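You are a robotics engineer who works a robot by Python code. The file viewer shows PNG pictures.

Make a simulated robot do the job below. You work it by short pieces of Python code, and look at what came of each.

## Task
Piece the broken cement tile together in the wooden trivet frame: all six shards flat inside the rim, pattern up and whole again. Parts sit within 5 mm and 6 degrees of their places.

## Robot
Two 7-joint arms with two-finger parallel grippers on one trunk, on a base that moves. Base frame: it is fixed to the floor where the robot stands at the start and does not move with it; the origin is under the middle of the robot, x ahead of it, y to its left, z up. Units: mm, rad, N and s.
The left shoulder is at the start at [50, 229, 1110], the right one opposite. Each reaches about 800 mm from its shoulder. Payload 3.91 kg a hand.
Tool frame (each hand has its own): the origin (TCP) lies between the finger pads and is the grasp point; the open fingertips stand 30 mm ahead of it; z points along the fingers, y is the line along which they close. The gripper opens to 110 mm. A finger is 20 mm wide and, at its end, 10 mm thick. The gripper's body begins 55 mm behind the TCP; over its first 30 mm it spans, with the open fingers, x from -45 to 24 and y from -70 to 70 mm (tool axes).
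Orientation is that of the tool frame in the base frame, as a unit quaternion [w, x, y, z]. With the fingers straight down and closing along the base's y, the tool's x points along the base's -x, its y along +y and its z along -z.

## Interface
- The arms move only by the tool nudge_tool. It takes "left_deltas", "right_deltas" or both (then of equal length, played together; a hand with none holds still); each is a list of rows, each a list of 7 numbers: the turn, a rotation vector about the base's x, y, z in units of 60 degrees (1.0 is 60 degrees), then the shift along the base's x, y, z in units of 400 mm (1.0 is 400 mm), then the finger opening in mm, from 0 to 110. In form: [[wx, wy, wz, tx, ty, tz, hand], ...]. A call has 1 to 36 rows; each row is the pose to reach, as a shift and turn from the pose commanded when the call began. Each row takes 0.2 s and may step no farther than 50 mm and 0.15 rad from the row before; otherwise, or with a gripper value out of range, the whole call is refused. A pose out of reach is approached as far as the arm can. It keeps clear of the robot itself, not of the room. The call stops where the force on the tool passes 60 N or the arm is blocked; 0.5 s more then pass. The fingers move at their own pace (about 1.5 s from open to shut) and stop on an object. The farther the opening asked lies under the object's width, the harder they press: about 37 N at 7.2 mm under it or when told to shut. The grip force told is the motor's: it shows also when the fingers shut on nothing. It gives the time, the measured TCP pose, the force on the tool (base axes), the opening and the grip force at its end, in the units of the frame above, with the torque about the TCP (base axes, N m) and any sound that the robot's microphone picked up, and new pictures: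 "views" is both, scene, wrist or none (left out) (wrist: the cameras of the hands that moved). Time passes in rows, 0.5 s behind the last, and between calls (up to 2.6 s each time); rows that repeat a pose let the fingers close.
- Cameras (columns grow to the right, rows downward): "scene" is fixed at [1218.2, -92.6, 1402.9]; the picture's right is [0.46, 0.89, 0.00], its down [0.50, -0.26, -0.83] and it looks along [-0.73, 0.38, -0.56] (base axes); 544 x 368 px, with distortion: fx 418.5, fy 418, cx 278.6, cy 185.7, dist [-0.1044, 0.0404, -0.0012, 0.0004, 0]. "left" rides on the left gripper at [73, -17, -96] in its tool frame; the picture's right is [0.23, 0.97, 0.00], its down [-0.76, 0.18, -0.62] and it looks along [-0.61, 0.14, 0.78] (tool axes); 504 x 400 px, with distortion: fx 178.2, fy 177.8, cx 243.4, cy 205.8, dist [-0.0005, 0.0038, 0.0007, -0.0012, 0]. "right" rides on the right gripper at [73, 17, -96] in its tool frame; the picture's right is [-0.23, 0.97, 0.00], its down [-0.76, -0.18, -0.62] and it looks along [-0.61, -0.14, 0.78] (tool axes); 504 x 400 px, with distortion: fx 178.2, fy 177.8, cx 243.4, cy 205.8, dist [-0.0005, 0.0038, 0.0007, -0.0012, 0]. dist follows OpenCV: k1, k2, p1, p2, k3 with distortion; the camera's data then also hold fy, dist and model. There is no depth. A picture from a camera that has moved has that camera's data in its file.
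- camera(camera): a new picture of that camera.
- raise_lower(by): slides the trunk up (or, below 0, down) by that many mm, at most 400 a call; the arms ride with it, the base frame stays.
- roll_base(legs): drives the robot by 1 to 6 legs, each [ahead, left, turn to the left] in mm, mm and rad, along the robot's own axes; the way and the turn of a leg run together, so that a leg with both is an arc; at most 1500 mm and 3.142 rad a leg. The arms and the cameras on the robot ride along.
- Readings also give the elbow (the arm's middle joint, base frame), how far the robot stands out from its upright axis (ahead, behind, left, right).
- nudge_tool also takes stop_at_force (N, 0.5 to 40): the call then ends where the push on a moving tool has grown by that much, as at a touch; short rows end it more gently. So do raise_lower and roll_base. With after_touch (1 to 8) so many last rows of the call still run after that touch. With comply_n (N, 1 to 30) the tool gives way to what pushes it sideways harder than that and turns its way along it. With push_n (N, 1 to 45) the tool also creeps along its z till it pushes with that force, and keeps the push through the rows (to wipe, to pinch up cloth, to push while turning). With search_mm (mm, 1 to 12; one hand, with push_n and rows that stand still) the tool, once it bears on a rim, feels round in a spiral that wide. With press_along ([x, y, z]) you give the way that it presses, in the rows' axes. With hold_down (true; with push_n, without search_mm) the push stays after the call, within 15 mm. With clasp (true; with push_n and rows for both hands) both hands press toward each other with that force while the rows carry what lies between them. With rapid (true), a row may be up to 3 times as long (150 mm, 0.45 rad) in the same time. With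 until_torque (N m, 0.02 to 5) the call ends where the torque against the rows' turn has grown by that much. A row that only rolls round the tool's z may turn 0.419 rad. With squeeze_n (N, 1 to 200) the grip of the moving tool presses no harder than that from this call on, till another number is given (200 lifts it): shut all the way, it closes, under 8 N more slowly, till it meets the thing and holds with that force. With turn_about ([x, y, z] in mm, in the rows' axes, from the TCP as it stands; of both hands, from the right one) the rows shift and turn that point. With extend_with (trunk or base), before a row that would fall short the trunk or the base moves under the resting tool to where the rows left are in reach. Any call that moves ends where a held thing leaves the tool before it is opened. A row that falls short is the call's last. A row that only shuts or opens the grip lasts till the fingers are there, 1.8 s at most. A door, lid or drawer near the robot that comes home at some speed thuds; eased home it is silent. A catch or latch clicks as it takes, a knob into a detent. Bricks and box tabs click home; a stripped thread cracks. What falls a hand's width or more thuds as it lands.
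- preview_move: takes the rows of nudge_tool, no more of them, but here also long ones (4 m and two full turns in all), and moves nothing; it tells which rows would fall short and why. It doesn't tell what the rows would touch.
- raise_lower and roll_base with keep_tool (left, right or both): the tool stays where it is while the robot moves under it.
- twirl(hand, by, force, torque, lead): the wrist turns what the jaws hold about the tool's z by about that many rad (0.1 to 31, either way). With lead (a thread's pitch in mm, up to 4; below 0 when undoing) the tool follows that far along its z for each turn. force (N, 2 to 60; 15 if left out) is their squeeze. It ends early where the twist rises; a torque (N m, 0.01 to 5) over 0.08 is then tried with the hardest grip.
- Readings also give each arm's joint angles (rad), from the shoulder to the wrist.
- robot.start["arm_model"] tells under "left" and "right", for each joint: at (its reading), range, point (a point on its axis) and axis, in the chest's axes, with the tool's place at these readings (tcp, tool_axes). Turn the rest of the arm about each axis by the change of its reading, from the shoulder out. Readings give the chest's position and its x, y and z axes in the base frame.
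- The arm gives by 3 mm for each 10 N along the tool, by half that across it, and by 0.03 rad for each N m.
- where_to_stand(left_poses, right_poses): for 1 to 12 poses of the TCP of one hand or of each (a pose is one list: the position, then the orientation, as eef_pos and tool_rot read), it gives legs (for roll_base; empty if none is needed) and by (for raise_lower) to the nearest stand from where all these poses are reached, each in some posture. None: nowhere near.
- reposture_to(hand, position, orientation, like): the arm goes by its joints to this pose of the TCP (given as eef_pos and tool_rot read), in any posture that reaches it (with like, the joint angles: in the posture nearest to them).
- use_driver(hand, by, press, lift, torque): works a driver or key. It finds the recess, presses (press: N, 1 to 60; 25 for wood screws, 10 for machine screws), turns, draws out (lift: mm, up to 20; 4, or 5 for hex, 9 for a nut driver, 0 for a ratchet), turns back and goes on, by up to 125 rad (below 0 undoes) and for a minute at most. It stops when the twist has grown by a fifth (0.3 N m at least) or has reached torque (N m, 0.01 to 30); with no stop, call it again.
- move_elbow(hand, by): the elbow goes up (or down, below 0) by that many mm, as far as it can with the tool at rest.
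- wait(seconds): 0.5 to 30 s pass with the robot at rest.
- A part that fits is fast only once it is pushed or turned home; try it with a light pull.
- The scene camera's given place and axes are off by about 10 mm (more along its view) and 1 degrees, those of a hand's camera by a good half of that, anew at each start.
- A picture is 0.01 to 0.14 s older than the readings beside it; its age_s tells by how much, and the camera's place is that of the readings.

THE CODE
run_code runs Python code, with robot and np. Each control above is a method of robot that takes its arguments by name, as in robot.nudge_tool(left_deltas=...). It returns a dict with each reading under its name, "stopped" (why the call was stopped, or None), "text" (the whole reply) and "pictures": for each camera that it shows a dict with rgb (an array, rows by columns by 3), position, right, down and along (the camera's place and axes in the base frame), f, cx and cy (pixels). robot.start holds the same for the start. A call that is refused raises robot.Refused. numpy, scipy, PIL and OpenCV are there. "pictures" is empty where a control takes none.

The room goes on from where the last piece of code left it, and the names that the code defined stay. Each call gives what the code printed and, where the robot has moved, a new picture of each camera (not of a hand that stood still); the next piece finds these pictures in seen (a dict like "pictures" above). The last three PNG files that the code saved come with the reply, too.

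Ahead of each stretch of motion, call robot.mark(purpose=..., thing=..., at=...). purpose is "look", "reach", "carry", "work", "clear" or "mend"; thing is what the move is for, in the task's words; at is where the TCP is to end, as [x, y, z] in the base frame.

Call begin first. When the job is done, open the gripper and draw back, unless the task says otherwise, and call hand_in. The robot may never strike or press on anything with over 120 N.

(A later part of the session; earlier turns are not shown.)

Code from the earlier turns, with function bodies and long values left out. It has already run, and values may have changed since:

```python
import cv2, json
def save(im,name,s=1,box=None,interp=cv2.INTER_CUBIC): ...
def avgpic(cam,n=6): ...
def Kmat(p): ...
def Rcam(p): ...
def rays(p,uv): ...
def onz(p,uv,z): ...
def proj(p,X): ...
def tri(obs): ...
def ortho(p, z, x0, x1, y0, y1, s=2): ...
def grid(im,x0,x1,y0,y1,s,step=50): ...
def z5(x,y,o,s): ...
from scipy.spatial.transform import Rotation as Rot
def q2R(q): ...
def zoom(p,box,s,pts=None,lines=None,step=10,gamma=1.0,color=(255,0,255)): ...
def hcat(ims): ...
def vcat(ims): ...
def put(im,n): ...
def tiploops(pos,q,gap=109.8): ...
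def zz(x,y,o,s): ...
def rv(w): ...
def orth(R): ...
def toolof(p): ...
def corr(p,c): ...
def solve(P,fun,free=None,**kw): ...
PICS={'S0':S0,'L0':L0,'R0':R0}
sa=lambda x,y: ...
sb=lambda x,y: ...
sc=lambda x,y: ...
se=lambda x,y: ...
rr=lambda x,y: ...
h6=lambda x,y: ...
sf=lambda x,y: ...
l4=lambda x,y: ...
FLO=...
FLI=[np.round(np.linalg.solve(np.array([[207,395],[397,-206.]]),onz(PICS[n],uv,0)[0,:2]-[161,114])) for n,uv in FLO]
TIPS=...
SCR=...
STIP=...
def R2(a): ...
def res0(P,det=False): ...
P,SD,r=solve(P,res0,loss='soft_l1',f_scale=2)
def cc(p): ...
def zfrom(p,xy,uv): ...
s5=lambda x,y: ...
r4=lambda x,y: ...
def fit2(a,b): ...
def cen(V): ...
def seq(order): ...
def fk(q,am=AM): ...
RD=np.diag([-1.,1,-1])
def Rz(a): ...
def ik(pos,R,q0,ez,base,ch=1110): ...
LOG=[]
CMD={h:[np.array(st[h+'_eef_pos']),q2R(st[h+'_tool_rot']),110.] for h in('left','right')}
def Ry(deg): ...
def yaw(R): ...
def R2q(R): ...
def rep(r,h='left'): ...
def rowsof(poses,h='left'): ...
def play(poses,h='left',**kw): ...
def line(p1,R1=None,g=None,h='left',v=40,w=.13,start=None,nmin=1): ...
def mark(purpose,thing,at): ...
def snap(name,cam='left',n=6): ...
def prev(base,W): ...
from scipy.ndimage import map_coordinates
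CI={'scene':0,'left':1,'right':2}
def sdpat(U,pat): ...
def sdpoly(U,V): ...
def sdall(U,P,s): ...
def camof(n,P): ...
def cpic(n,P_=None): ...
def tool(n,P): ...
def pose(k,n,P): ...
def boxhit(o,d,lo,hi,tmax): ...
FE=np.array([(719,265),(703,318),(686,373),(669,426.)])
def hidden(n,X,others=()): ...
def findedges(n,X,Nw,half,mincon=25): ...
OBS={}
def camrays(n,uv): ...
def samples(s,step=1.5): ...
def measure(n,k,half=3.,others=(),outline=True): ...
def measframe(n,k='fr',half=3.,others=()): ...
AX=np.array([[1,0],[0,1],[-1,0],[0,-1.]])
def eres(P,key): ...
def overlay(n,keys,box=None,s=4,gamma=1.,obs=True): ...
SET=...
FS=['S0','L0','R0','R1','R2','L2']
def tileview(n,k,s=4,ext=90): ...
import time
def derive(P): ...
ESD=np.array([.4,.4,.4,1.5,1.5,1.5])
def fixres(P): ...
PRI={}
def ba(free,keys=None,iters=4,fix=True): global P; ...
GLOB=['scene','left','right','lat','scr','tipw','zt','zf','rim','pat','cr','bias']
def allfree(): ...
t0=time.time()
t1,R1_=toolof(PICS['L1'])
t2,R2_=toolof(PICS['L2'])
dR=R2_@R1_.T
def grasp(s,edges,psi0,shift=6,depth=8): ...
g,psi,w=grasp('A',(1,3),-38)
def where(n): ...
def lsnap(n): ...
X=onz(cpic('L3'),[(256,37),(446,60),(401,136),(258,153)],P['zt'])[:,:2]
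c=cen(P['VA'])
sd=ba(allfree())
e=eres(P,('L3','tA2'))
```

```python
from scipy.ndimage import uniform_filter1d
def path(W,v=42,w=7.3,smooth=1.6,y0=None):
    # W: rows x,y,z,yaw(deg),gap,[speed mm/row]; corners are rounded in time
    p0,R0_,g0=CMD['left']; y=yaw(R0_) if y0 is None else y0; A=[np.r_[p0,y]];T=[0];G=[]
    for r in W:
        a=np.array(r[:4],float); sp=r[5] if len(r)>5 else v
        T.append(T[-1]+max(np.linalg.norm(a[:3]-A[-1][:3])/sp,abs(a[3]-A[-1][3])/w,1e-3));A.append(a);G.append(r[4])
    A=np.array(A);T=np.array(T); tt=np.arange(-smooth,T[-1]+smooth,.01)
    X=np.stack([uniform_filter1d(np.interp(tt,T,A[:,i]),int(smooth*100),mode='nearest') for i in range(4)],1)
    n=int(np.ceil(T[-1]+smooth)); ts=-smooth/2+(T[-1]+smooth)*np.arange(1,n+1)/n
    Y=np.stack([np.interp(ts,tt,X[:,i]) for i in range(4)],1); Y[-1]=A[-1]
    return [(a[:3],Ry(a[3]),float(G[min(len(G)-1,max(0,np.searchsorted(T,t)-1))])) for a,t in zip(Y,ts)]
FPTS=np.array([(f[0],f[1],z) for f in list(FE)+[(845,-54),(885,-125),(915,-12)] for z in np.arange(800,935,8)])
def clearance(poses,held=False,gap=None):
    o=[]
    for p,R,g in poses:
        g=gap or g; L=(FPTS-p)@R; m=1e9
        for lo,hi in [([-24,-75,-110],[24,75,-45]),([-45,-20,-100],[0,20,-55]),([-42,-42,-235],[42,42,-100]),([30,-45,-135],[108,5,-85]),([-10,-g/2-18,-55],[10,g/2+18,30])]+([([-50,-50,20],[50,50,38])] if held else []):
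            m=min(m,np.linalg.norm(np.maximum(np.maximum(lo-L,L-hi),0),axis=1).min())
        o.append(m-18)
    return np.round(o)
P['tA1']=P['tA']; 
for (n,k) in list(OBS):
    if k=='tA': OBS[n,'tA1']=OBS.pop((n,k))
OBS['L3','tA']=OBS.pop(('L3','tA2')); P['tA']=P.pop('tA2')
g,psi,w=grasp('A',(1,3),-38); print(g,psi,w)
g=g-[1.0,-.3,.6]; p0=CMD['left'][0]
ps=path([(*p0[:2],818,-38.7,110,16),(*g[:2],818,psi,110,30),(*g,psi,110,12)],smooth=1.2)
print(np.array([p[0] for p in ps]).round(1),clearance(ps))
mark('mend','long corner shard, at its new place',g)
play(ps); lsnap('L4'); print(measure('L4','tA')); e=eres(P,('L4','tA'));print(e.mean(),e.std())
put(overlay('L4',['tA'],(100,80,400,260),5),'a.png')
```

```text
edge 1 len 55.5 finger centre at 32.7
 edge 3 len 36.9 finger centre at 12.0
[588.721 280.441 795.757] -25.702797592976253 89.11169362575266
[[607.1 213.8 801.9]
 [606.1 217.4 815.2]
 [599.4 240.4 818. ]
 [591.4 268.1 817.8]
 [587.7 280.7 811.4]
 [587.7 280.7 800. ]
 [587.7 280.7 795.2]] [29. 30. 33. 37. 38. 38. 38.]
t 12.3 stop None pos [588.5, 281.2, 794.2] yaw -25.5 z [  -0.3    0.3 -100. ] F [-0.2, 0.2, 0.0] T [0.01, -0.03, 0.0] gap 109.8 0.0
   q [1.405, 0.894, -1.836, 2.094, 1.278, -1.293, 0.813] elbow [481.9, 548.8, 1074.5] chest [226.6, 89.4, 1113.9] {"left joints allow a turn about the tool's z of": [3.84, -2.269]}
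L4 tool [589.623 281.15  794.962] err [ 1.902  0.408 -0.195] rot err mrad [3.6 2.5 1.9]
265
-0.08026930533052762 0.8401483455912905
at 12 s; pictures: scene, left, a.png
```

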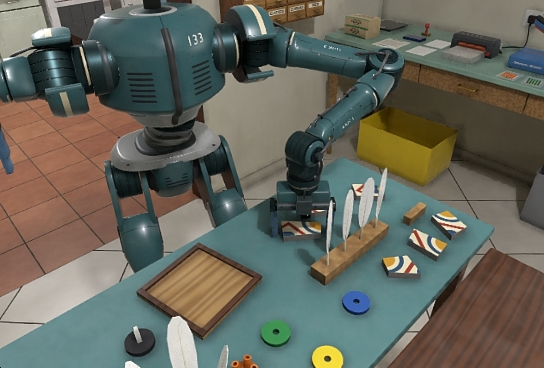

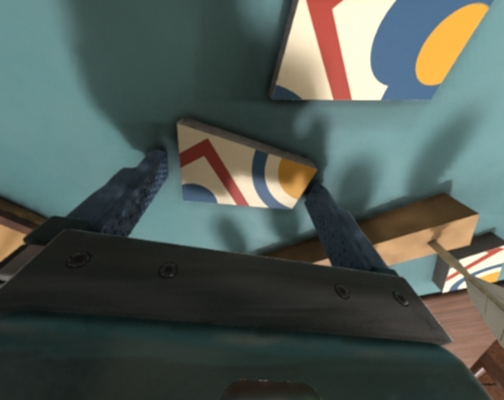

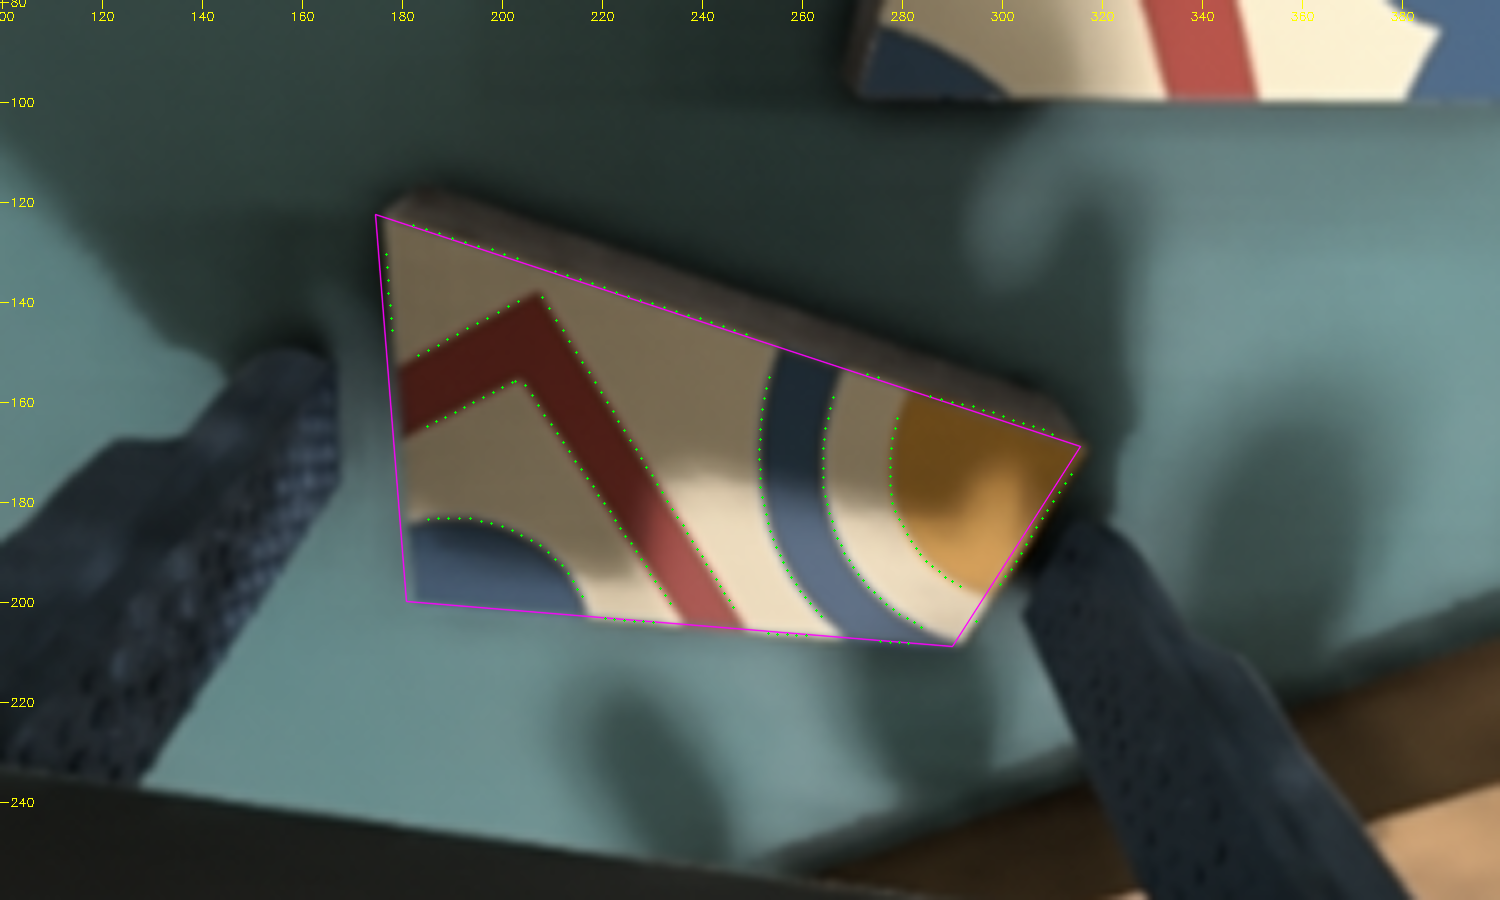

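```python
measure('L4','tB',4); ba(allfree()); measure('L4','tB');measure('L4','tA'); sd=ba(allfree())
for k in('left','zt','pat','cr','bias','eL3','eL4'): print(k,np.round(P[k],3),sd[k].round(2))
def close(s,n,sq=25):
    p,R,_=CMD['left']; r=play([(p,R,0.)],squeeze_n=sq); lsnap(n)
    t,Rt=tool(n,P); Rh=Rt@RD; a,Ra=pose('t'+s,n,P); M=Rh.T@Ra; th=np.arctan2(M[1,0],M[0,0]); tl=Rot.from_matrix(M@Rz(-th)).as_rotvec()
    d=Rh.T@(a-t); k='h'+s; P[k]=np.r_[d[:2],th,d[2]-(rv(tl)@np.r_[d[:2],0])[2],tl[:2]*1000]; v0=P[k].copy()
    PRI[k]=(lambda P,k=k,v0=v0:(P[k][3:]-v0[3:])/[1,15,15],{k})
    for hf in(4,3,3): m=measure(n,k,hf); sd=ba([k],[(n,k)],fix=False)
    print('in hand',v0,'->',P[k],sd[k].round(2),m,eres(P,(n,k)).std())
mark('reach','long corner shard',CMD['left'][0])
close('A','L5')
put(overlay('L5',['hA'],(100,80,400,260),5),'a.png')
```

```text
left [-0.278 -0.58   9.877 -2.105  5.996 -0.837] [0.21 0.27 0.44 1.32 1.11 1.08]
zt 773.565 [0.5]
pat [27.04  35.998 44.937 59.828 71.74  19.425 17.953 13.481 74.743] [0.3  0.31 0.31 0.15 0.16 0.11 0.08 0.06 0.28]
cr [  5.963  -0.174 -21.067   0.213  19.21   -0.075 -17.316  -0.212  31.337  -0.115   0.498   0.359] [0.12 0.   0.13 0.   0.48 0.01 1.76 0.04 1.14 0.02 0.06 0.22]
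bias [0.032 0.169 0.105] [0.04 0.04 0.04]
eL3 [-0.142  0.166 -0.095 -0.219  0.71   0.089] [0.26 0.27 0.26 1.3  1.37 1.2 ]
eL4 [-0.356 -0.402 -0.065 -0.873  0.842  0.455] [0.26 0.25 0.25 1.18 1.3  1.12]
t 13.7 stop None pos [588.5, 278.7, 794.3] yaw -25.5 z [  -0.3    0.3 -100. ] F [0.1, -0.3, 0.5] T [0.0, -0.05, 0.01] gap 88.0 21.2
   q [1.405, 0.892, -1.834, 2.093, 1.278, -1.293, 0.813] elbow [484.5, 546.2, 1074.9] chest [226.6, 89.3, 1113.9] {'left_mean force': [-0.11, -0.3, -0.21], 'right_mean force': [-0.12, -0.14, -0.06], "left joints allow a turn about the tool's z of": [3.84, -2.269]}
L5 tool [589.475 279.926 794.148] err [ 1.754 -0.816 -1.009] rot err mrad [5.  1.  2.4]
in hand [ 41.805 -34.26   -1.658 -20.584  -4.053  -3.031] -> [ 41.545 -34.6    -1.658 -21.433  -3.723  -7.586] [0.12 0.13 0.   0.16 6.44 5.08] 252 0.11802496277956978
at 14 s; pictures: scene, left, a.png
```

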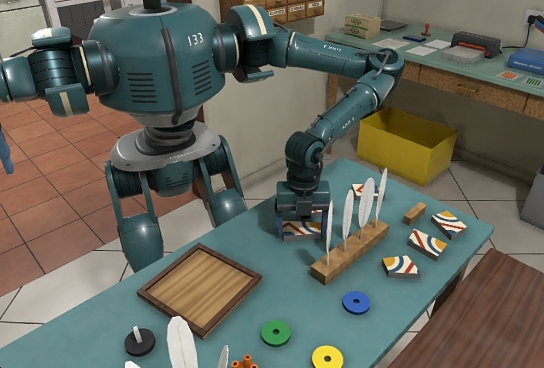

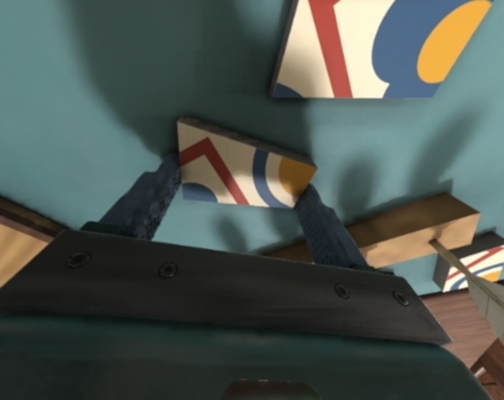

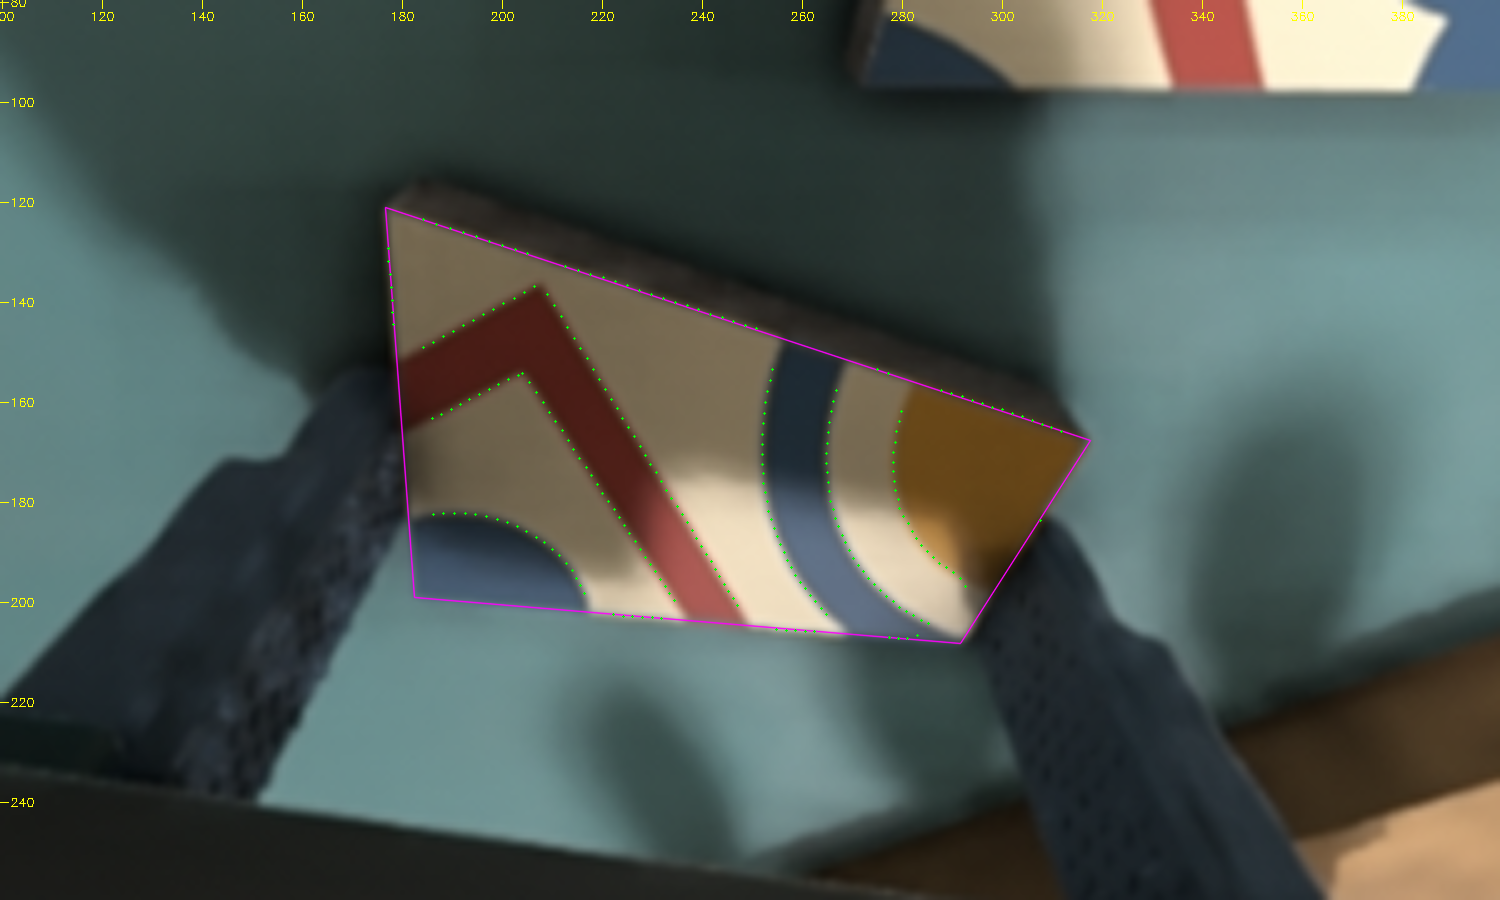

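```python
ESD=np.array([.55,.55,.55,1.5,1.5,1.5])
P['rim']=4.; PRI['rim']=(lambda P:np.array([(P['rim']-4.2)/.3]),{'rim'})
def placepose(s,du=0,dv=0,h=0,dth=0,fk='fr'):
    f=P[fk]; ph=f[2]-np.pi/2; v=P['h'+s]; c=cen(P['V'+s]); psi=ph+np.radians(dth)-v[2]
    cw=f[:2]+R2(ph)@(c+[du,dv]); ch=v[:2]+R2(v[2])@c
    return np.r_[cw-R2(psi)@ch,P['zf']-P['rim']+P['th']-v[3]+h],(np.degrees(psi)+240)%360-240
t,psi=placepose('A',2,2,32); print(t,psi)
p0=CMD['left'][0]; y0=yaw(CMD['left'][1])
ps=path([(*p0[:2],830,y0,0,22),(590,200,848,y0+18,0),(*t,psi,0)])
print(clearance(ps,True,88))
mark('carry','long corner shard',t)
play(ps); lsnap('L6'); print(measure('L6','hA'),measframe('L6',others=['hA'])); e=eres(P,('L6','hA'));print(e.mean(),e.std())
put(overlay('L6',['hA','fr'],(60,60,420,280),4.3,gamma=.7),'a.png')
```

```text
[590.736  27.636 835.521] 33.799315533588924
[ 36.  33.  38.  51.  57.  70.  87. 108. 130. 155. 177. 177.]
t 16.5 stop None pos [591.5, 27.0, 834.7] yaw 34.1 z [  -0.1    0.2 -100. ] F [-0.7, 0.2, -1.7] T [-0.01, 0.02, 0.0] gap 88.0 21.2
   q [1.398, 0.093, -1.674, 1.682, 1.388, -1.477, 2.206] elbow [584.2, 322.0, 1057.7] chest [226.7, 89.3, 1113.8] {"left joints allow a turn about the tool's z of": [5.236, -1.047]}
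L6 tool [591.024  28.016 835.853] err [0.288 0.38  0.332] rot err mrad [ 4.1 -0.5  5.3]
226 205
0.05347184982641598 0.11674257352966874
at 16 s; pictures: scene, left, a.png
```

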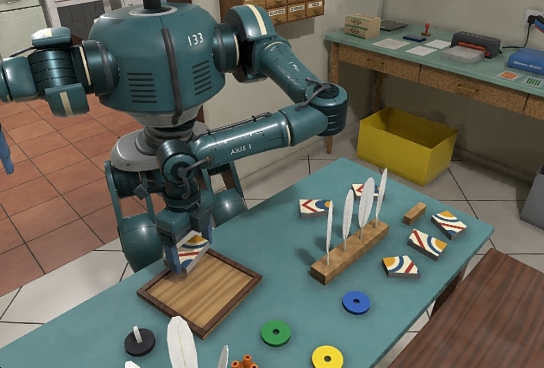

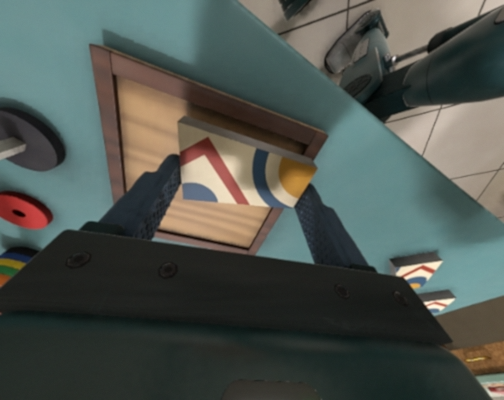

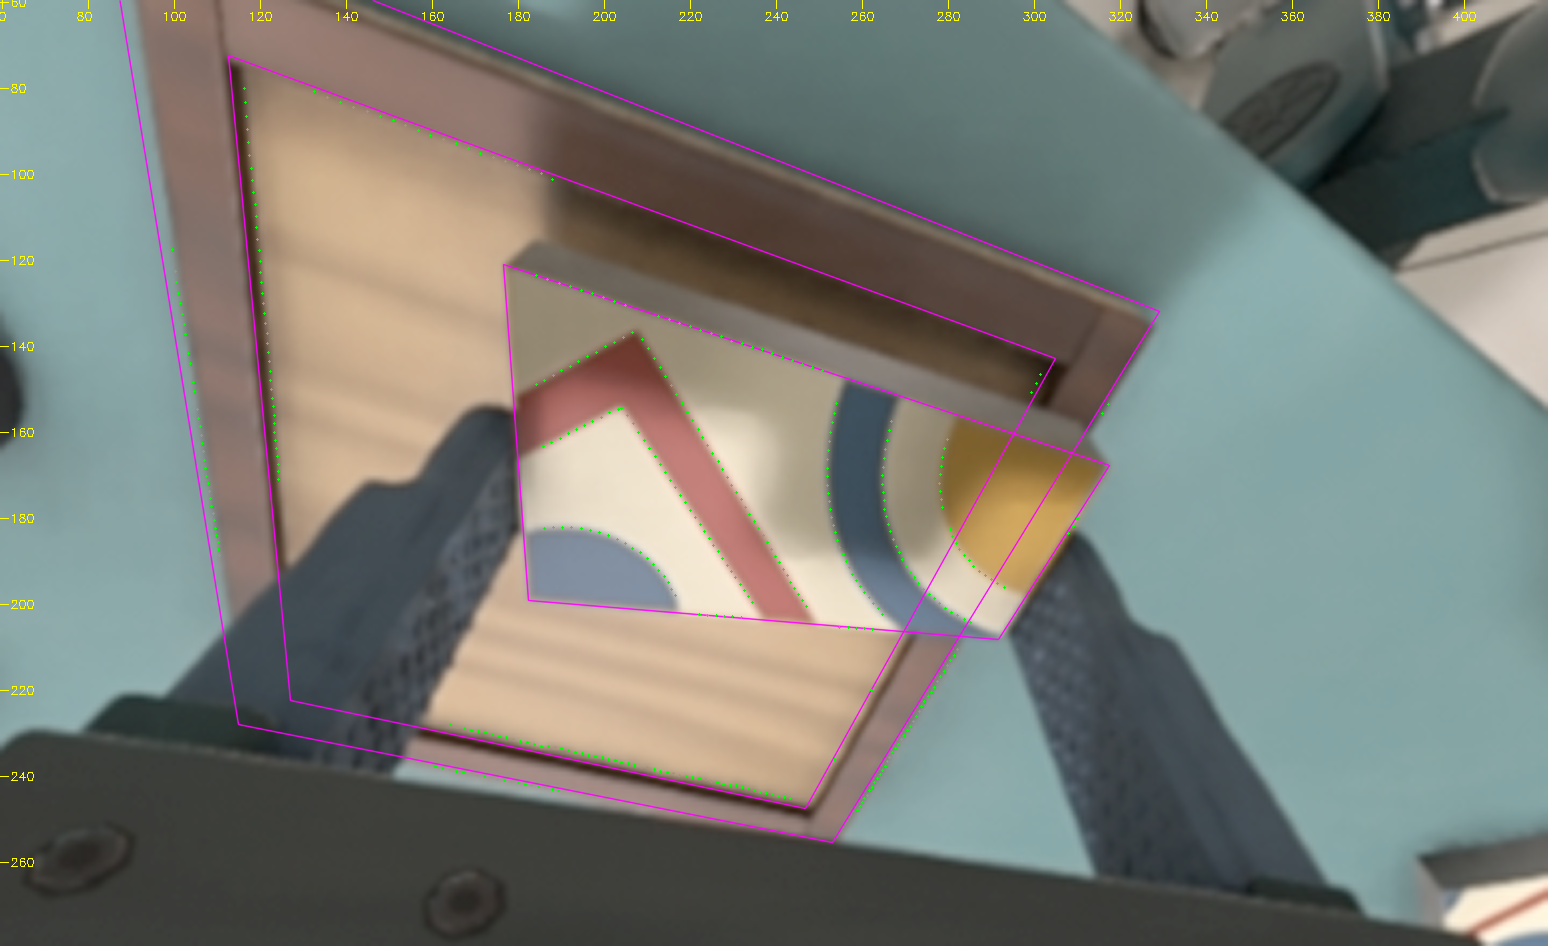

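```python
P['bias']=np.r_[P['bias'],np.zeros(9)]
PRI['bias']=(lambda P:P['bias'][3:]/[.5,.5,.5,.15,.15,.15,.5,.5,.5],{'bias'})
def eres(P,key):
    n,k=key;O=OBS[key]; o,Rc_=camof(n,P); t,R=pose(k,n,P); oo=R.T@(o-t); d=O['d']@(R.T@Rc_).T; I=O['I']; ci=CI[PICS[n]['cam']]; b=P['bias'][ci]
    z=np.where(I<4,-P['rim'],0) if k[0]=='f' else 0
    U=(oo+d*((z-oo[2])/d[:,2])[:,None])[:,:2]
    if k[0]=='f':
        a=(U*AX[I%4]).sum(1); D=np.where(I<8,P['fr'][4]-a,a-P['fr'][3]); b=b+P['bias'][3+3*ci+I//4]
    else: D=sdall(U,P,k[1])[np.arange(len(I)),I]
    return D*O['sc']+b
PRI['rim']=(lambda P:np.array([(P['rim']-4.2)/.6]),{'rim'})
P['fr'][3:]=[88.3,76.2]
for it in range(3):
    [measframe(n) for n in FS]; measframe('L6',others=['hA']);measframe('L3');measure('L6','tB');measure('L6','tC',others=['tB']);measure('L5','tB'); sd=ba(allfree(),iters=2)
def show(*ks):
    for k in ks: print(k,np.round(P[k],3),sd[k].round(2) if k in sd else '')
show('left','zt','zf','rim','fr','pat','cr','bias','hA','eL5','eL6')
def prof(n,k,j,u0,u1,a=np.arange(68,96,.5),z=0):
    t,R=pose(k,n,P); A=np.r_[AX[j],0];B=np.cross([0,0,1],A); u=np.arange(u0,u1,.5)
    X=(a[:,None,None]*A+u[None,:,None]*B+[0,0,z]).reshape(-1,3)@R.T+t; uv=proj(cpic(n),X)
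    o=R.T@(camof(n,P)[0]-t)
    return a,np.stack([map_coordinates(PICS[n]['rgb'][...,c].astype(float),uv.T[::-1],order=1).reshape(len(a),-1).mean(1) for c in range(3)],1),(o@A,o[2])
def plot(a,Y,title=''):
    im=np.full((300,720,3),255,np.uint8); fx=lambda v:int((v-a[0])/(a[-1]-a[0])*700+10)
    for v in np.arange(np.ceil(a[0]),a[-1],1):
        cv2.line(im,(fx(v),0),(fx(v),285),(220,220,220),1)
        if v%2==0: cv2.putText(im,'%d'%v,(fx(v)-8,297),0,.4,(0,0,0),1)
    for c,col in enumerate([(255,0,0),(0,160,0),(0,0,255)]): cv2.polylines(im,[np.array([(fx(v),int(280-y)) for v,y in zip(a,Y[:,c])])],False,col,1,cv2.LINE_AA)
    cv2.putText(im,title,(20,15),0,.5,(0,0,0),1); return im
ims=[]
for j,u0,u1 in[(0,-30,50),(1,10,65),(2,35,65),(3,-65,-20)]:
    a,Y,o=prof('L6','fr',j,u0,u1); ims.append(plot(a,Y,'%d cam %.0f %.0f'%(j,*o)))
put(vcat([hcat(ims[:2]),hcat(ims[2:])]),'b.png')
put(overlay('L6',['hA','fr'],(60,30,360,280),4.3,gamma=.7),'a.png')
```

```text
left [-0.242 -0.536  9.418 -1.303  5.076  0.023] [0.21 0.25 0.41 1.17 1.08 1.05]
zt 773.875 [0.49]
zf 772.45 [0.55]
rim 3.824 [0.42]
fr [641.631  22.976   0.504  88.074  75.334] [0.42 0.35 0.   0.25 0.22]
pat [27.002 35.947 44.894 59.85  71.754 19.435 17.955 13.49  74.712] [0.26 0.27 0.27 0.15 0.16 0.09 0.07 0.05 0.25]
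cr [  5.978  -0.174 -21.087   0.212  19.231  -0.075 -17.357  -0.21   31.242  -0.114   0.525   0.321] [0.09 0.   0.11 0.   0.45 0.01 1.76 0.04 1.14 0.02 0.05 0.19]
bias [ 0.033  0.166  0.134  0.006  0.24  -0.076  0.014 -0.079 -0.166 -0.121 -0.163 -0.012] [0.04 0.03 0.05 0.2  0.27 0.2  0.13 0.13 0.13 0.16 0.15 0.17]
hA [ 41.236 -34.761  -1.658 -21.078  -2.029  -3.836] [0.35 0.21 0.   0.44 5.23 4.59]
eL5 [ 0.32   0.265  0.549  0.414  0.427 -0.406] [0.29 0.27 0.29 1.3  1.38 1.11]
eL6 [-0.068 -0.729 -0.272 -1.216 -0.136 -2.543] [0.38 0.39 0.32 1.04 1.17 0.88]
at 16 s; pictures: b.png, a.png
```

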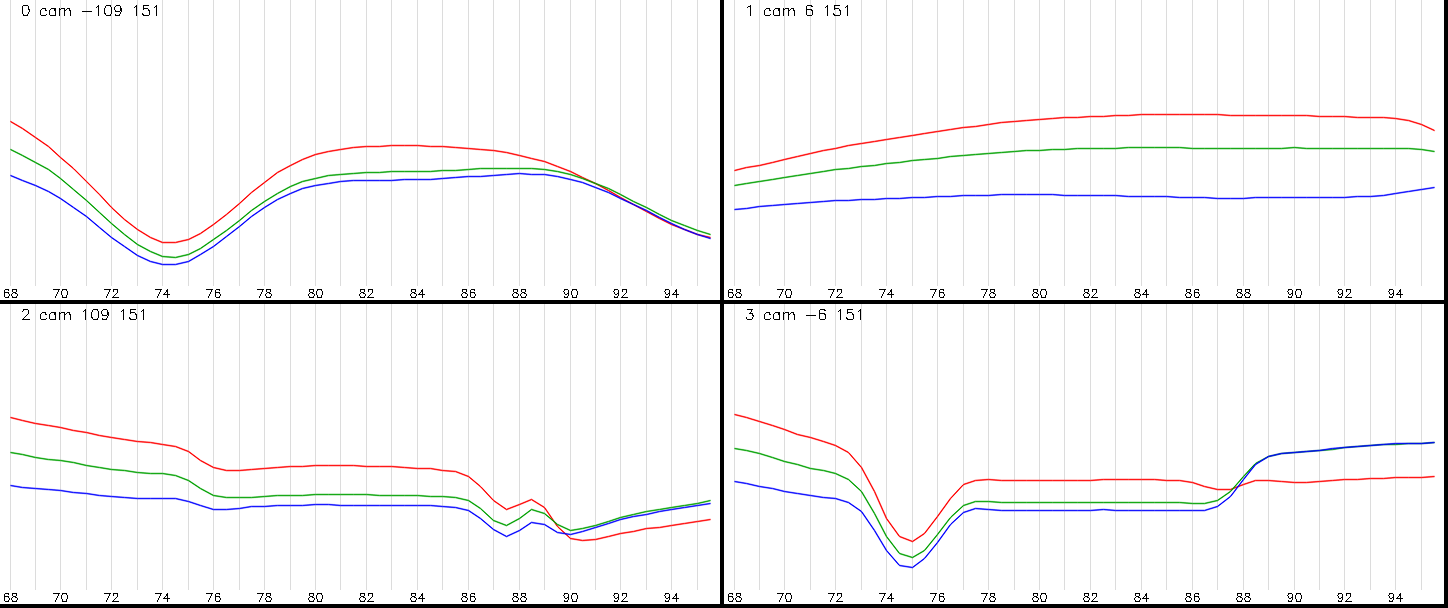

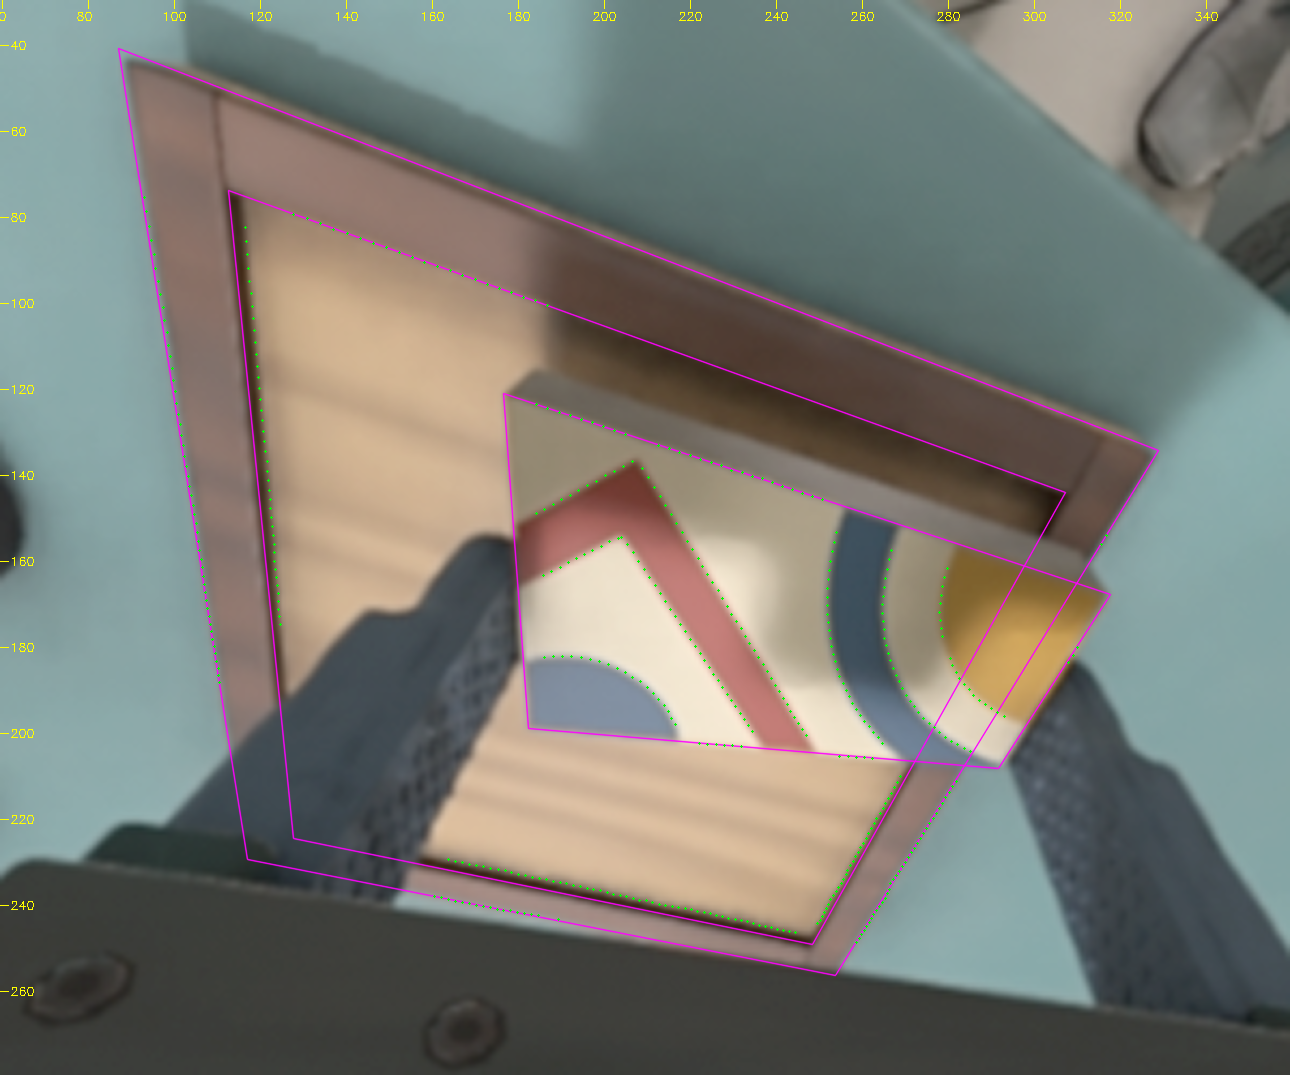

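```python
def measframe(n,k='fr',others=(),reach=1.5):
    t,R=pose(k,n,P);o,_=camof(n,P);oo=R.T@(o-t);ho,hi=P['fr'][3:5];q=cpic(n);im=q['rgb'].astype(float);H,W=im.shape[:2]
    Yi=im@[.3,.59,.11]; Gi=im@[0,.6,.4]; UV=[];II=[];SC=[]
    for j in range(4):
        a=np.r_[AX[j],0];b=np.cross([0,0,1],a)
        for ty in([0] if oo@a<hi-35 else [1] if oo@a>hi else [])+([2] if oo@a<ho else []):
            us=np.arange(-68,68.1,4); X=(a*(ho if ty==2 else hi)+us[:,None]*b-[0,0,P['rim']/2*(ty==0)])@R.T+t; Nw=R@a*(1 if ty==2 else -1)
            hid=hidden(n,X,others)|hidden(n,X+Nw*3,others)|hidden(n,X-Nw*3,others); uv=proj(q,X); tn=proj(q,X+R@b)-uv; nw=proj(q,X+Nw)-uv
            for i in np.where(~hid&(uv[:,0]>8)&(uv[:,0]<W-9)&(uv[:,1]>8)&(uv[:,1]<H-9))[0]:
                nn=np.array([tn[i,1],-tn[i,0]]);nn/=np.linalg.norm(nn);sc=nw[i]@nn;nn*=np.sign(sc);sc=abs(sc)
                wall=abs((proj(q,X[i]+[0,0,P['rim']])[0]-uv[i])@nn)*(ty==0)
                h=wall/2+2.5+reach*min(sc,1.5); ts=np.arange(-h,h,.2); G=uv[i]+ts[:,None,None]*nn+np.linspace(-2,2,7)[None,:,None]*tn[i]
                L=map_coordinates(Gi if ty==2 else Yi,[G[...,1],G[...,0]],order=1).mean(1)
                if ty==0:
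                    m=L.argmin()
                    if m<5 or m>len(L)-6: continue
                    l0,l1=L[:m].max(),L[m:m+int(wall/2/.2)+12].max()
                    if min(l0,l1)-L[m]<8: continue
                    wgt=np.clip((min(l0,l1)+L[m])/2-L,0,None); pos=(wgt*ts).sum()/wgt.sum()
                else:
                    g=uniform_filter1d(np.gradient(L,ts),4); m=g.argmax(); base=max(0,np.percentile(g,35))
                    if m<6 or m>len(L)-7 or g[m]-base<3: continue
                    wgt=np.clip(g-base-(g[m]-base)*.4,0,None)*(np.abs(ts-ts[m])<2); pos=(wgt*ts).sum()/wgt.sum()
                UV.append(uv[i]+nn*pos);II.append(4*ty+j);SC.append(sc)
    if len(UV)>3: SC=np.array(SC); OBS[n,k]=dict(d=camrays(n,np.array(UV)),uv=np.array(UV),I=np.array(II),sc=SC,w=np.sqrt(np.clip(SC*.6,0,1)))
    else: OBS.pop((n,k),None)
    return len(UV)
def eres(P,key):
    n,k=key;O=OBS[key]; o,Rc_=camof(n,P); t,R=pose(k,n,P); oo=R.T@(o-t); d=O['d']@(R.T@Rc_).T; I=O['I']; ci=CI[PICS[n]['cam']]; b=P['bias'][ci]
    z=np.where(I<4,-P['rim']/2,0) if k[0]=='f' else 0
    U=(oo+d*((z-oo[2])/d[:,2])[:,None])[:,:2]
    if k[0]=='f':
        a=(U*AX[I%4]).sum(1); D=np.where(I<8,P['fr'][4]-a,a-P['fr'][3]); b=P['bias'][3+3*ci+I//4]+.12
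    else: D=sdall(U,P,k[1])[np.arange(len(I)),I]
    return D*O['sc']+b
PRI['rim']=(lambda P:np.array([(P['rim']-4.4)/.3,(P['fr'][3]-P['fr'][4]-11.9)/.2]),{'rim','fr'})
for it in range(3):
    [measframe(n) for n in FS]; measframe('L6',others=['hA']);measframe('L3'); sd=ba(allfree(),iters=2)
show('left','zt','zf','rim','fr','pat','cr','bias','hA','eL5','eL6')
for n in FS+['L3','L6']:
    if (n,'fr') in OBS: e=eres(P,(n,'fr'));I=OBS[n,'fr']['I']; print(n,{int(i):(int((I==i).sum()),float(np.median(e[I==i]).round(2))) for i in set(I)})
def rel(k,n,fk='fr'):
    # shard vertices against their ideal places, in tile axes
    t,R=pose(k,n,P);f=P[fk];V=P['V'+k[1]];X=np.c_[V,np.zeros(4)]@R.T+t; ph=f[2]-np.pi/2; U=(X[:,:2]-f[:2])@R2(ph); a=fit2(V,U); c=cen(V)
    return np.r_[a[:2]+R2(a[2])@c-c,np.degrees(a[2])],X[:,2]-(P['zf']-P['rim']+P['th']),U
print(rel('hA','L6'))
# thickness from the side face seen in the hand
t,R=pose('hA','L6',P);zs=np.arange(-24,3,.5);u=np.arange(-5,14,.5)
X=np.array([[(a,P['VA'][0,1],z) for a in u] for z in zs]).reshape(-1,3)@R.T+t;uv=proj(cpic('L6'),X)
ims=[plot(zs,np.stack([map_coordinates(PICS['L6']['rgb'][...,c].astype(float),uv.T[::-1],order=1).reshape(len(zs),-1).mean(1) for c in range(3)],1),'side')]
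for j,u0,u1 in[(1,-65,-10),(2,35,65),(3,-65,-20)]:
    a,Y,o=prof('L6','fr',j,u0,u1); ims.append(plot(a,Y,'%d cam %.0f %.0f'%(j,*o)))
put(vcat([hcat(ims[:2]),hcat(ims[2:])]),'b.png')
```

```text
left [-0.249 -0.53   9.301 -1.227  4.788  0.176] [0.21 0.25 0.42 1.17 1.08 1.05]
zt 773.927 [0.5]
zf 773.199 [0.53]
rim 4.494 [0.28]
fr [641.731  23.185   0.503  87.713  75.62 ] [0.42 0.34 0.   0.22 0.19]
pat [27.015 35.945 44.911 59.846 71.774 19.437 17.963 13.485 74.723] [0.26 0.27 0.27 0.15 0.16 0.09 0.07 0.06 0.25]
cr [  5.976  -0.174 -21.094   0.212  19.206  -0.075 -17.363  -0.21   31.2    -0.113   0.529   0.33 ] [0.1  0.   0.11 0.   0.45 0.01 1.76 0.04 1.14 0.02 0.05 0.19]
bias [ 0.033  0.179  0.142  0.121  0.007 -0.17   0.166 -0.021 -0.041  0.465 -0.31  -0.233] [0.04 0.03 0.06 0.19 0.27 0.19 0.12 0.13 0.12 0.15 0.14 0.17]
hA [ 41.176 -34.839  -1.659 -21.014  -2.182  -3.619] [0.35 0.22 0.   0.45 5.23 4.59]
eL5 [ 0.296  0.255  0.535  0.435  0.415 -0.295] [0.29 0.27 0.29 1.31 1.38 1.11]
eL6 [-0.005 -0.729 -0.453 -0.727  0.034 -2.146] [0.38 0.39 0.33 1.04 1.19 0.86]
S0 {1: (35, 0.02), 2: (35, -0.03), 4: (35, -0.0), 7: (35, 0.0), 9: (35, 0.0), 10: (35, 0.02)}
L0 {11: (4, -0.09), 3: (3, 0.23), 6: (31, -0.01)}
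R0 {0: (35, 0.1), 3: (35, -0.39), 5: (34, 0.02), 6: (15, -0.39), 8: (3, -0.53), 11: (35, -0.01)}
R1 {0: (11, -0.45), 8: (10, -0.71), 1: (35, 0.03), 9: (35, 0.02)}
R2 {0: (35, -0.07), 1: (35, 0.12), 6: (35, -0.08), 7: (35, 0.16), 9: (35, 0.06)}
L2 {0: (22, -0.25), 8: (20, -0.14), 10: (4, 2.44), 5: (21, -0.07)}
L3 {2: (6, 0.02), 5: (3, 0.14)}
L6 {0: (26, 0.13), 1: (18, -0.04), 3: (19, -0.02), 6: (11, 0.07), 9: (18, 0.12), 11: (23, 0.03)}
(array([3.215, 1.69 , 0.118]), array([30.501, 30.418, 30.746, 30.717]), array([[-71.131, -72.8  ],
       [ 21.652, -72.608],
       [ 12.027, -17.988],
       [-71.207, -35.817]]))
at 16 s; pictures: b.png
```

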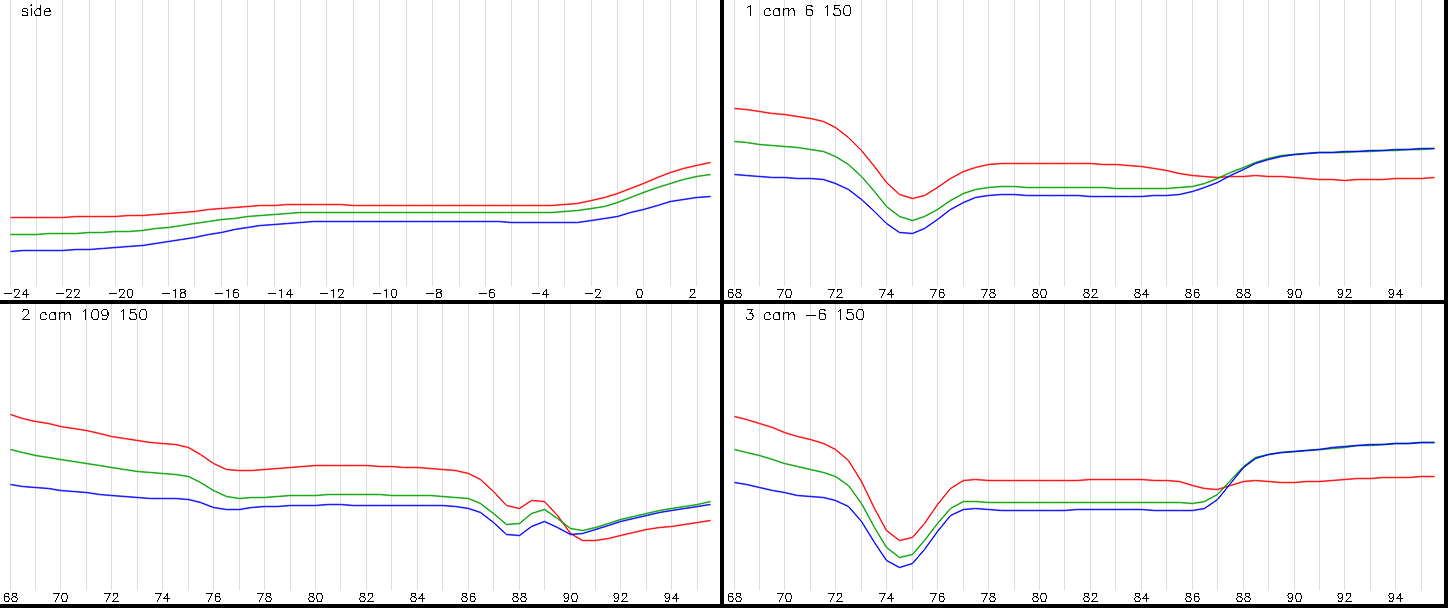

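```python
P['th']=16.; PRI['rim']=(lambda P:np.array([(P['rim']-4.9)/.2,(P['fr'][3]-P['fr'][4]-11.9)/.2]),{'rim','fr'}); sd=ba(allfree(),iters=2)
FK='fr'
def aim(s,n,du,dv,h,dth=0,g=0.):
    r,hs,U=rel('h'+s,n,FK); ph=P[FK][2]-np.pi/2; p,R,_=PICS[n]['cmd']; t,Rs=pose('h'+s,n,P); c=t+Rs@np.r_[cen(P['V'+s]),0]; tt,_=tool(n,P)
    dR=Rz(np.radians(dth-r[2])); d=np.r_[R2(ph)@(np.array([du,dv])-r[:2]),h-hs.mean()]
    return (p+d+(dR-np.eye(3))@(tt-c),dR@R,g)
PLACED=[]
def look(n,s=None,full=False,pic='a.png',box=(60,60,400,280),table=()):
    global sd
    if n not in PICS: lsnap(n)
    ks=(['h'+s] if s else [])+['p'+a for a in PLACED]
    for hf in(4,3):
        m=[measure(n,k,hf,others=ks,outline=k[0]=='h' and not PLACED) for k in ks]+[measframe(n,FK,others=ks)]+[measure(n,'t'+a,hf,others=ks+['t'+b for b in table]) for a in table]
        keys=[k for k in OBS if k[0]==n]; ba(['e'+n],keys,fix=False,iters=3)
    if full: sd=ba(allfree(),iters=2)
    print('e',P['e'+n].round(1),{k[1]:(len(OBS[k]['I']),float(np.sqrt(np.median(eres(P,k)**2)).round(2))) for k in keys})
    if s: r,hs,U=rel('h'+s,n,FK); print('off',r.round(2),'h',hs.round(1))
    put(overlay(n,ks+[FK],box,4.4,gamma=.7),pic)
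a=aim('A','L6',1,1,2); b_=aim('A','L6',1.5,1.3,12)
mark('carry','long corner shard',a[0])
play([aim('A','L6',2.3,1.5,22),b_,aim('A','L6',1.1,1.1,5),a]); look('L7','A',True)
```

```text
t 17.6 stop None pos [591.5, 29.5, 808.0] yaw 34.0 z [  -0.2    0.1 -100. ] F [-0.5, 0.3, -1.6] T [0.01, 0.02, -0.01] gap 88.0 21.7
   q [1.353, 0.093, -1.71, 1.66, 1.34, -1.438, 2.192] elbow [581.7, 325.0, 1042.4] chest [226.7, 89.3, 1113.9] {"left joints allow a turn about the tool's z of": [5.236, -0.873]}
L7 tool [590.257  29.408 807.108] err [ 1.158  0.165 -0.464] rot err mrad [5.  1.3 3.6]
e [ 0.4 -0.6  0.9 -1.1 -0.2  0.6] {'hA': (242, 0.05), 'fr': (88, 0.07)}
off [1.96 2.12 0.15] h [2.9 2.4 2.7 3. ]
at 18 s; pictures: scene, left, a.png
```

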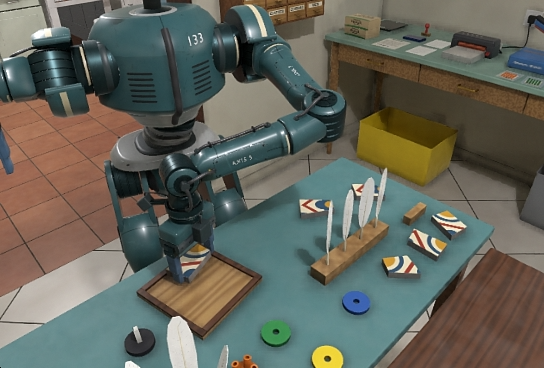

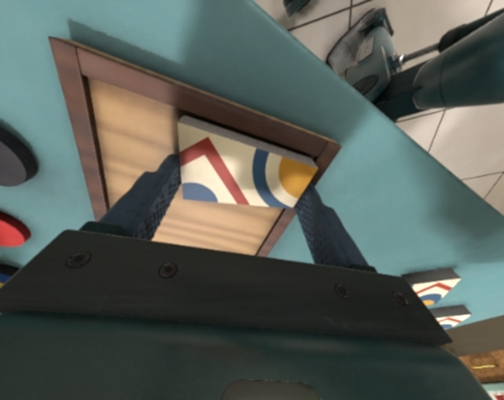

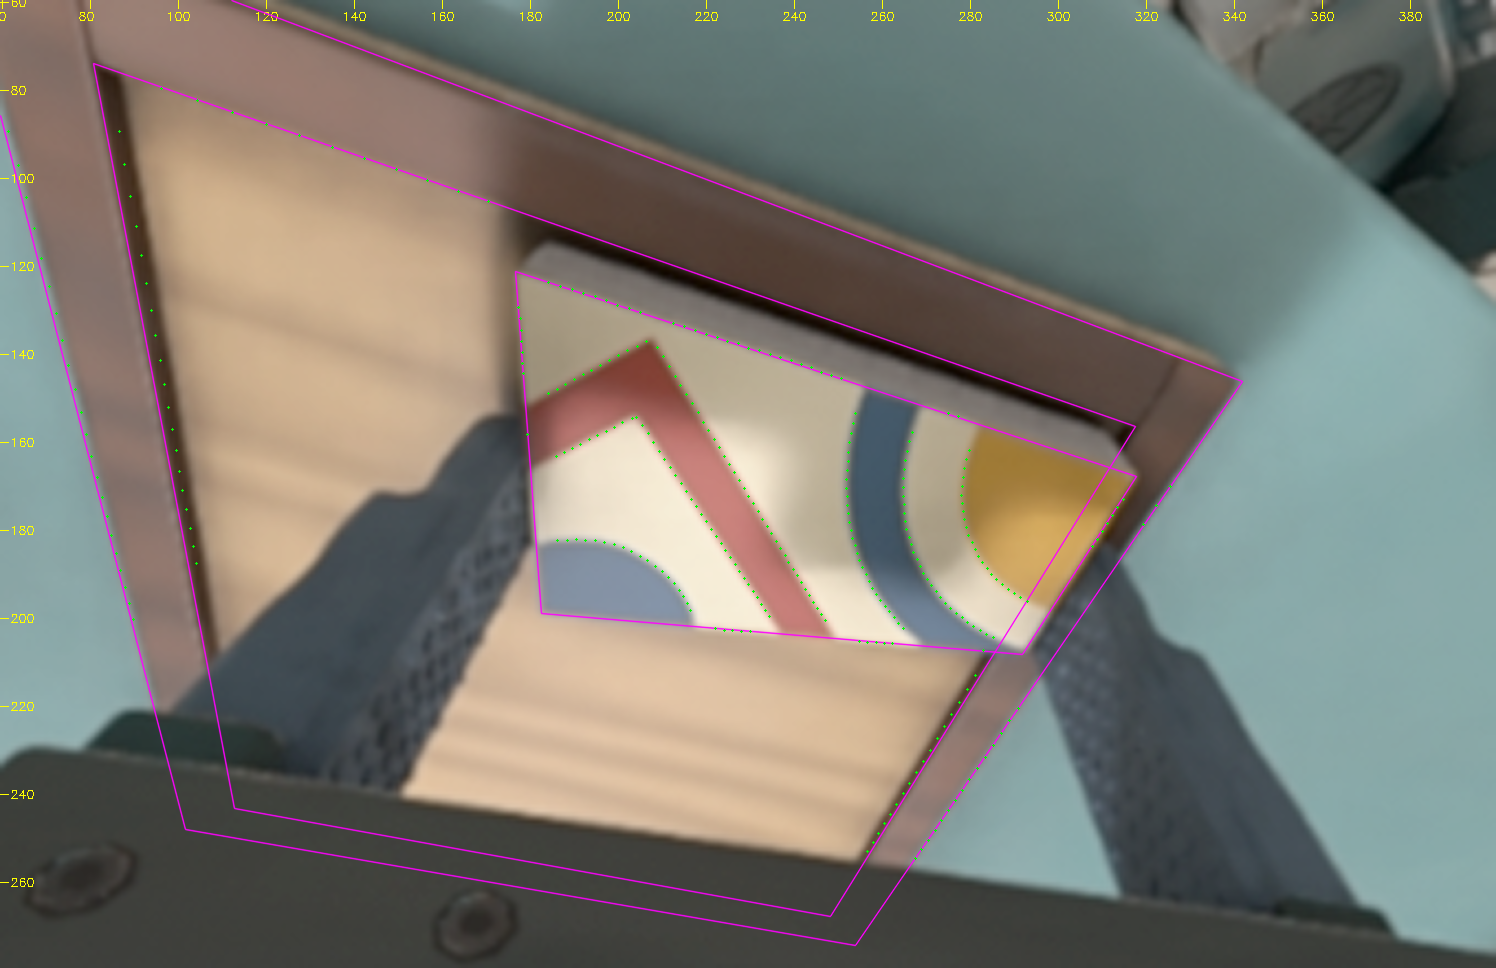

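```python
a=aim('A','L7',-.8,-.8,-.8)
mark('carry','long corner shard',a[0])
play([aim('A','L7',-.8,-.8,1.5),a],stop_at_force=5); look('L8','A',True); show('zt','zf','rim','fr','hA')
```

```text
t 18.3 stop None pos [587.1, 29.2, 804.7] yaw 34.0 z [  -0.1    0.4 -100. ] F [2.0, -1.2, 2.2] T [0.08, 0.06, -0.02] gap 88.0 21.6
   q [1.347, 0.093, -1.714, 1.669, 1.332, -1.438, 2.203] elbow [576.9, 324.5, 1043.5] chest [226.7, 89.2, 1113.9] {"left joints allow a turn about the tool's z of": [5.236, -1.047]}
L8 tool [586.314  29.883 806.031] err [ 1.089 -0.36   2.022] rot err mrad [ 5.5 -0.5  4.9]
e [ 0.5 -0.3 -0.4 -1.2  0.6  0.6] {'hA': (252, 0.05), 'fr': (85, 0.05)}
off [-0.28 -0.86  0.13] h [ 0.4 -0.2  0.2  0.6]
zt 774.313 [0.49]
zf 773.48 [0.51]
rim 4.884 [0.19]
fr [641.139  23.348   0.502  87.533  75.593] [0.35 0.29 0.   0.21 0.18]
hA [ 41.009 -35.013  -1.657 -20.641   1.574  -4.128] [0.33 0.21 0.   0.44 3.71 3.6 ]
at 18 s; pictures: scene, left, a.png
```

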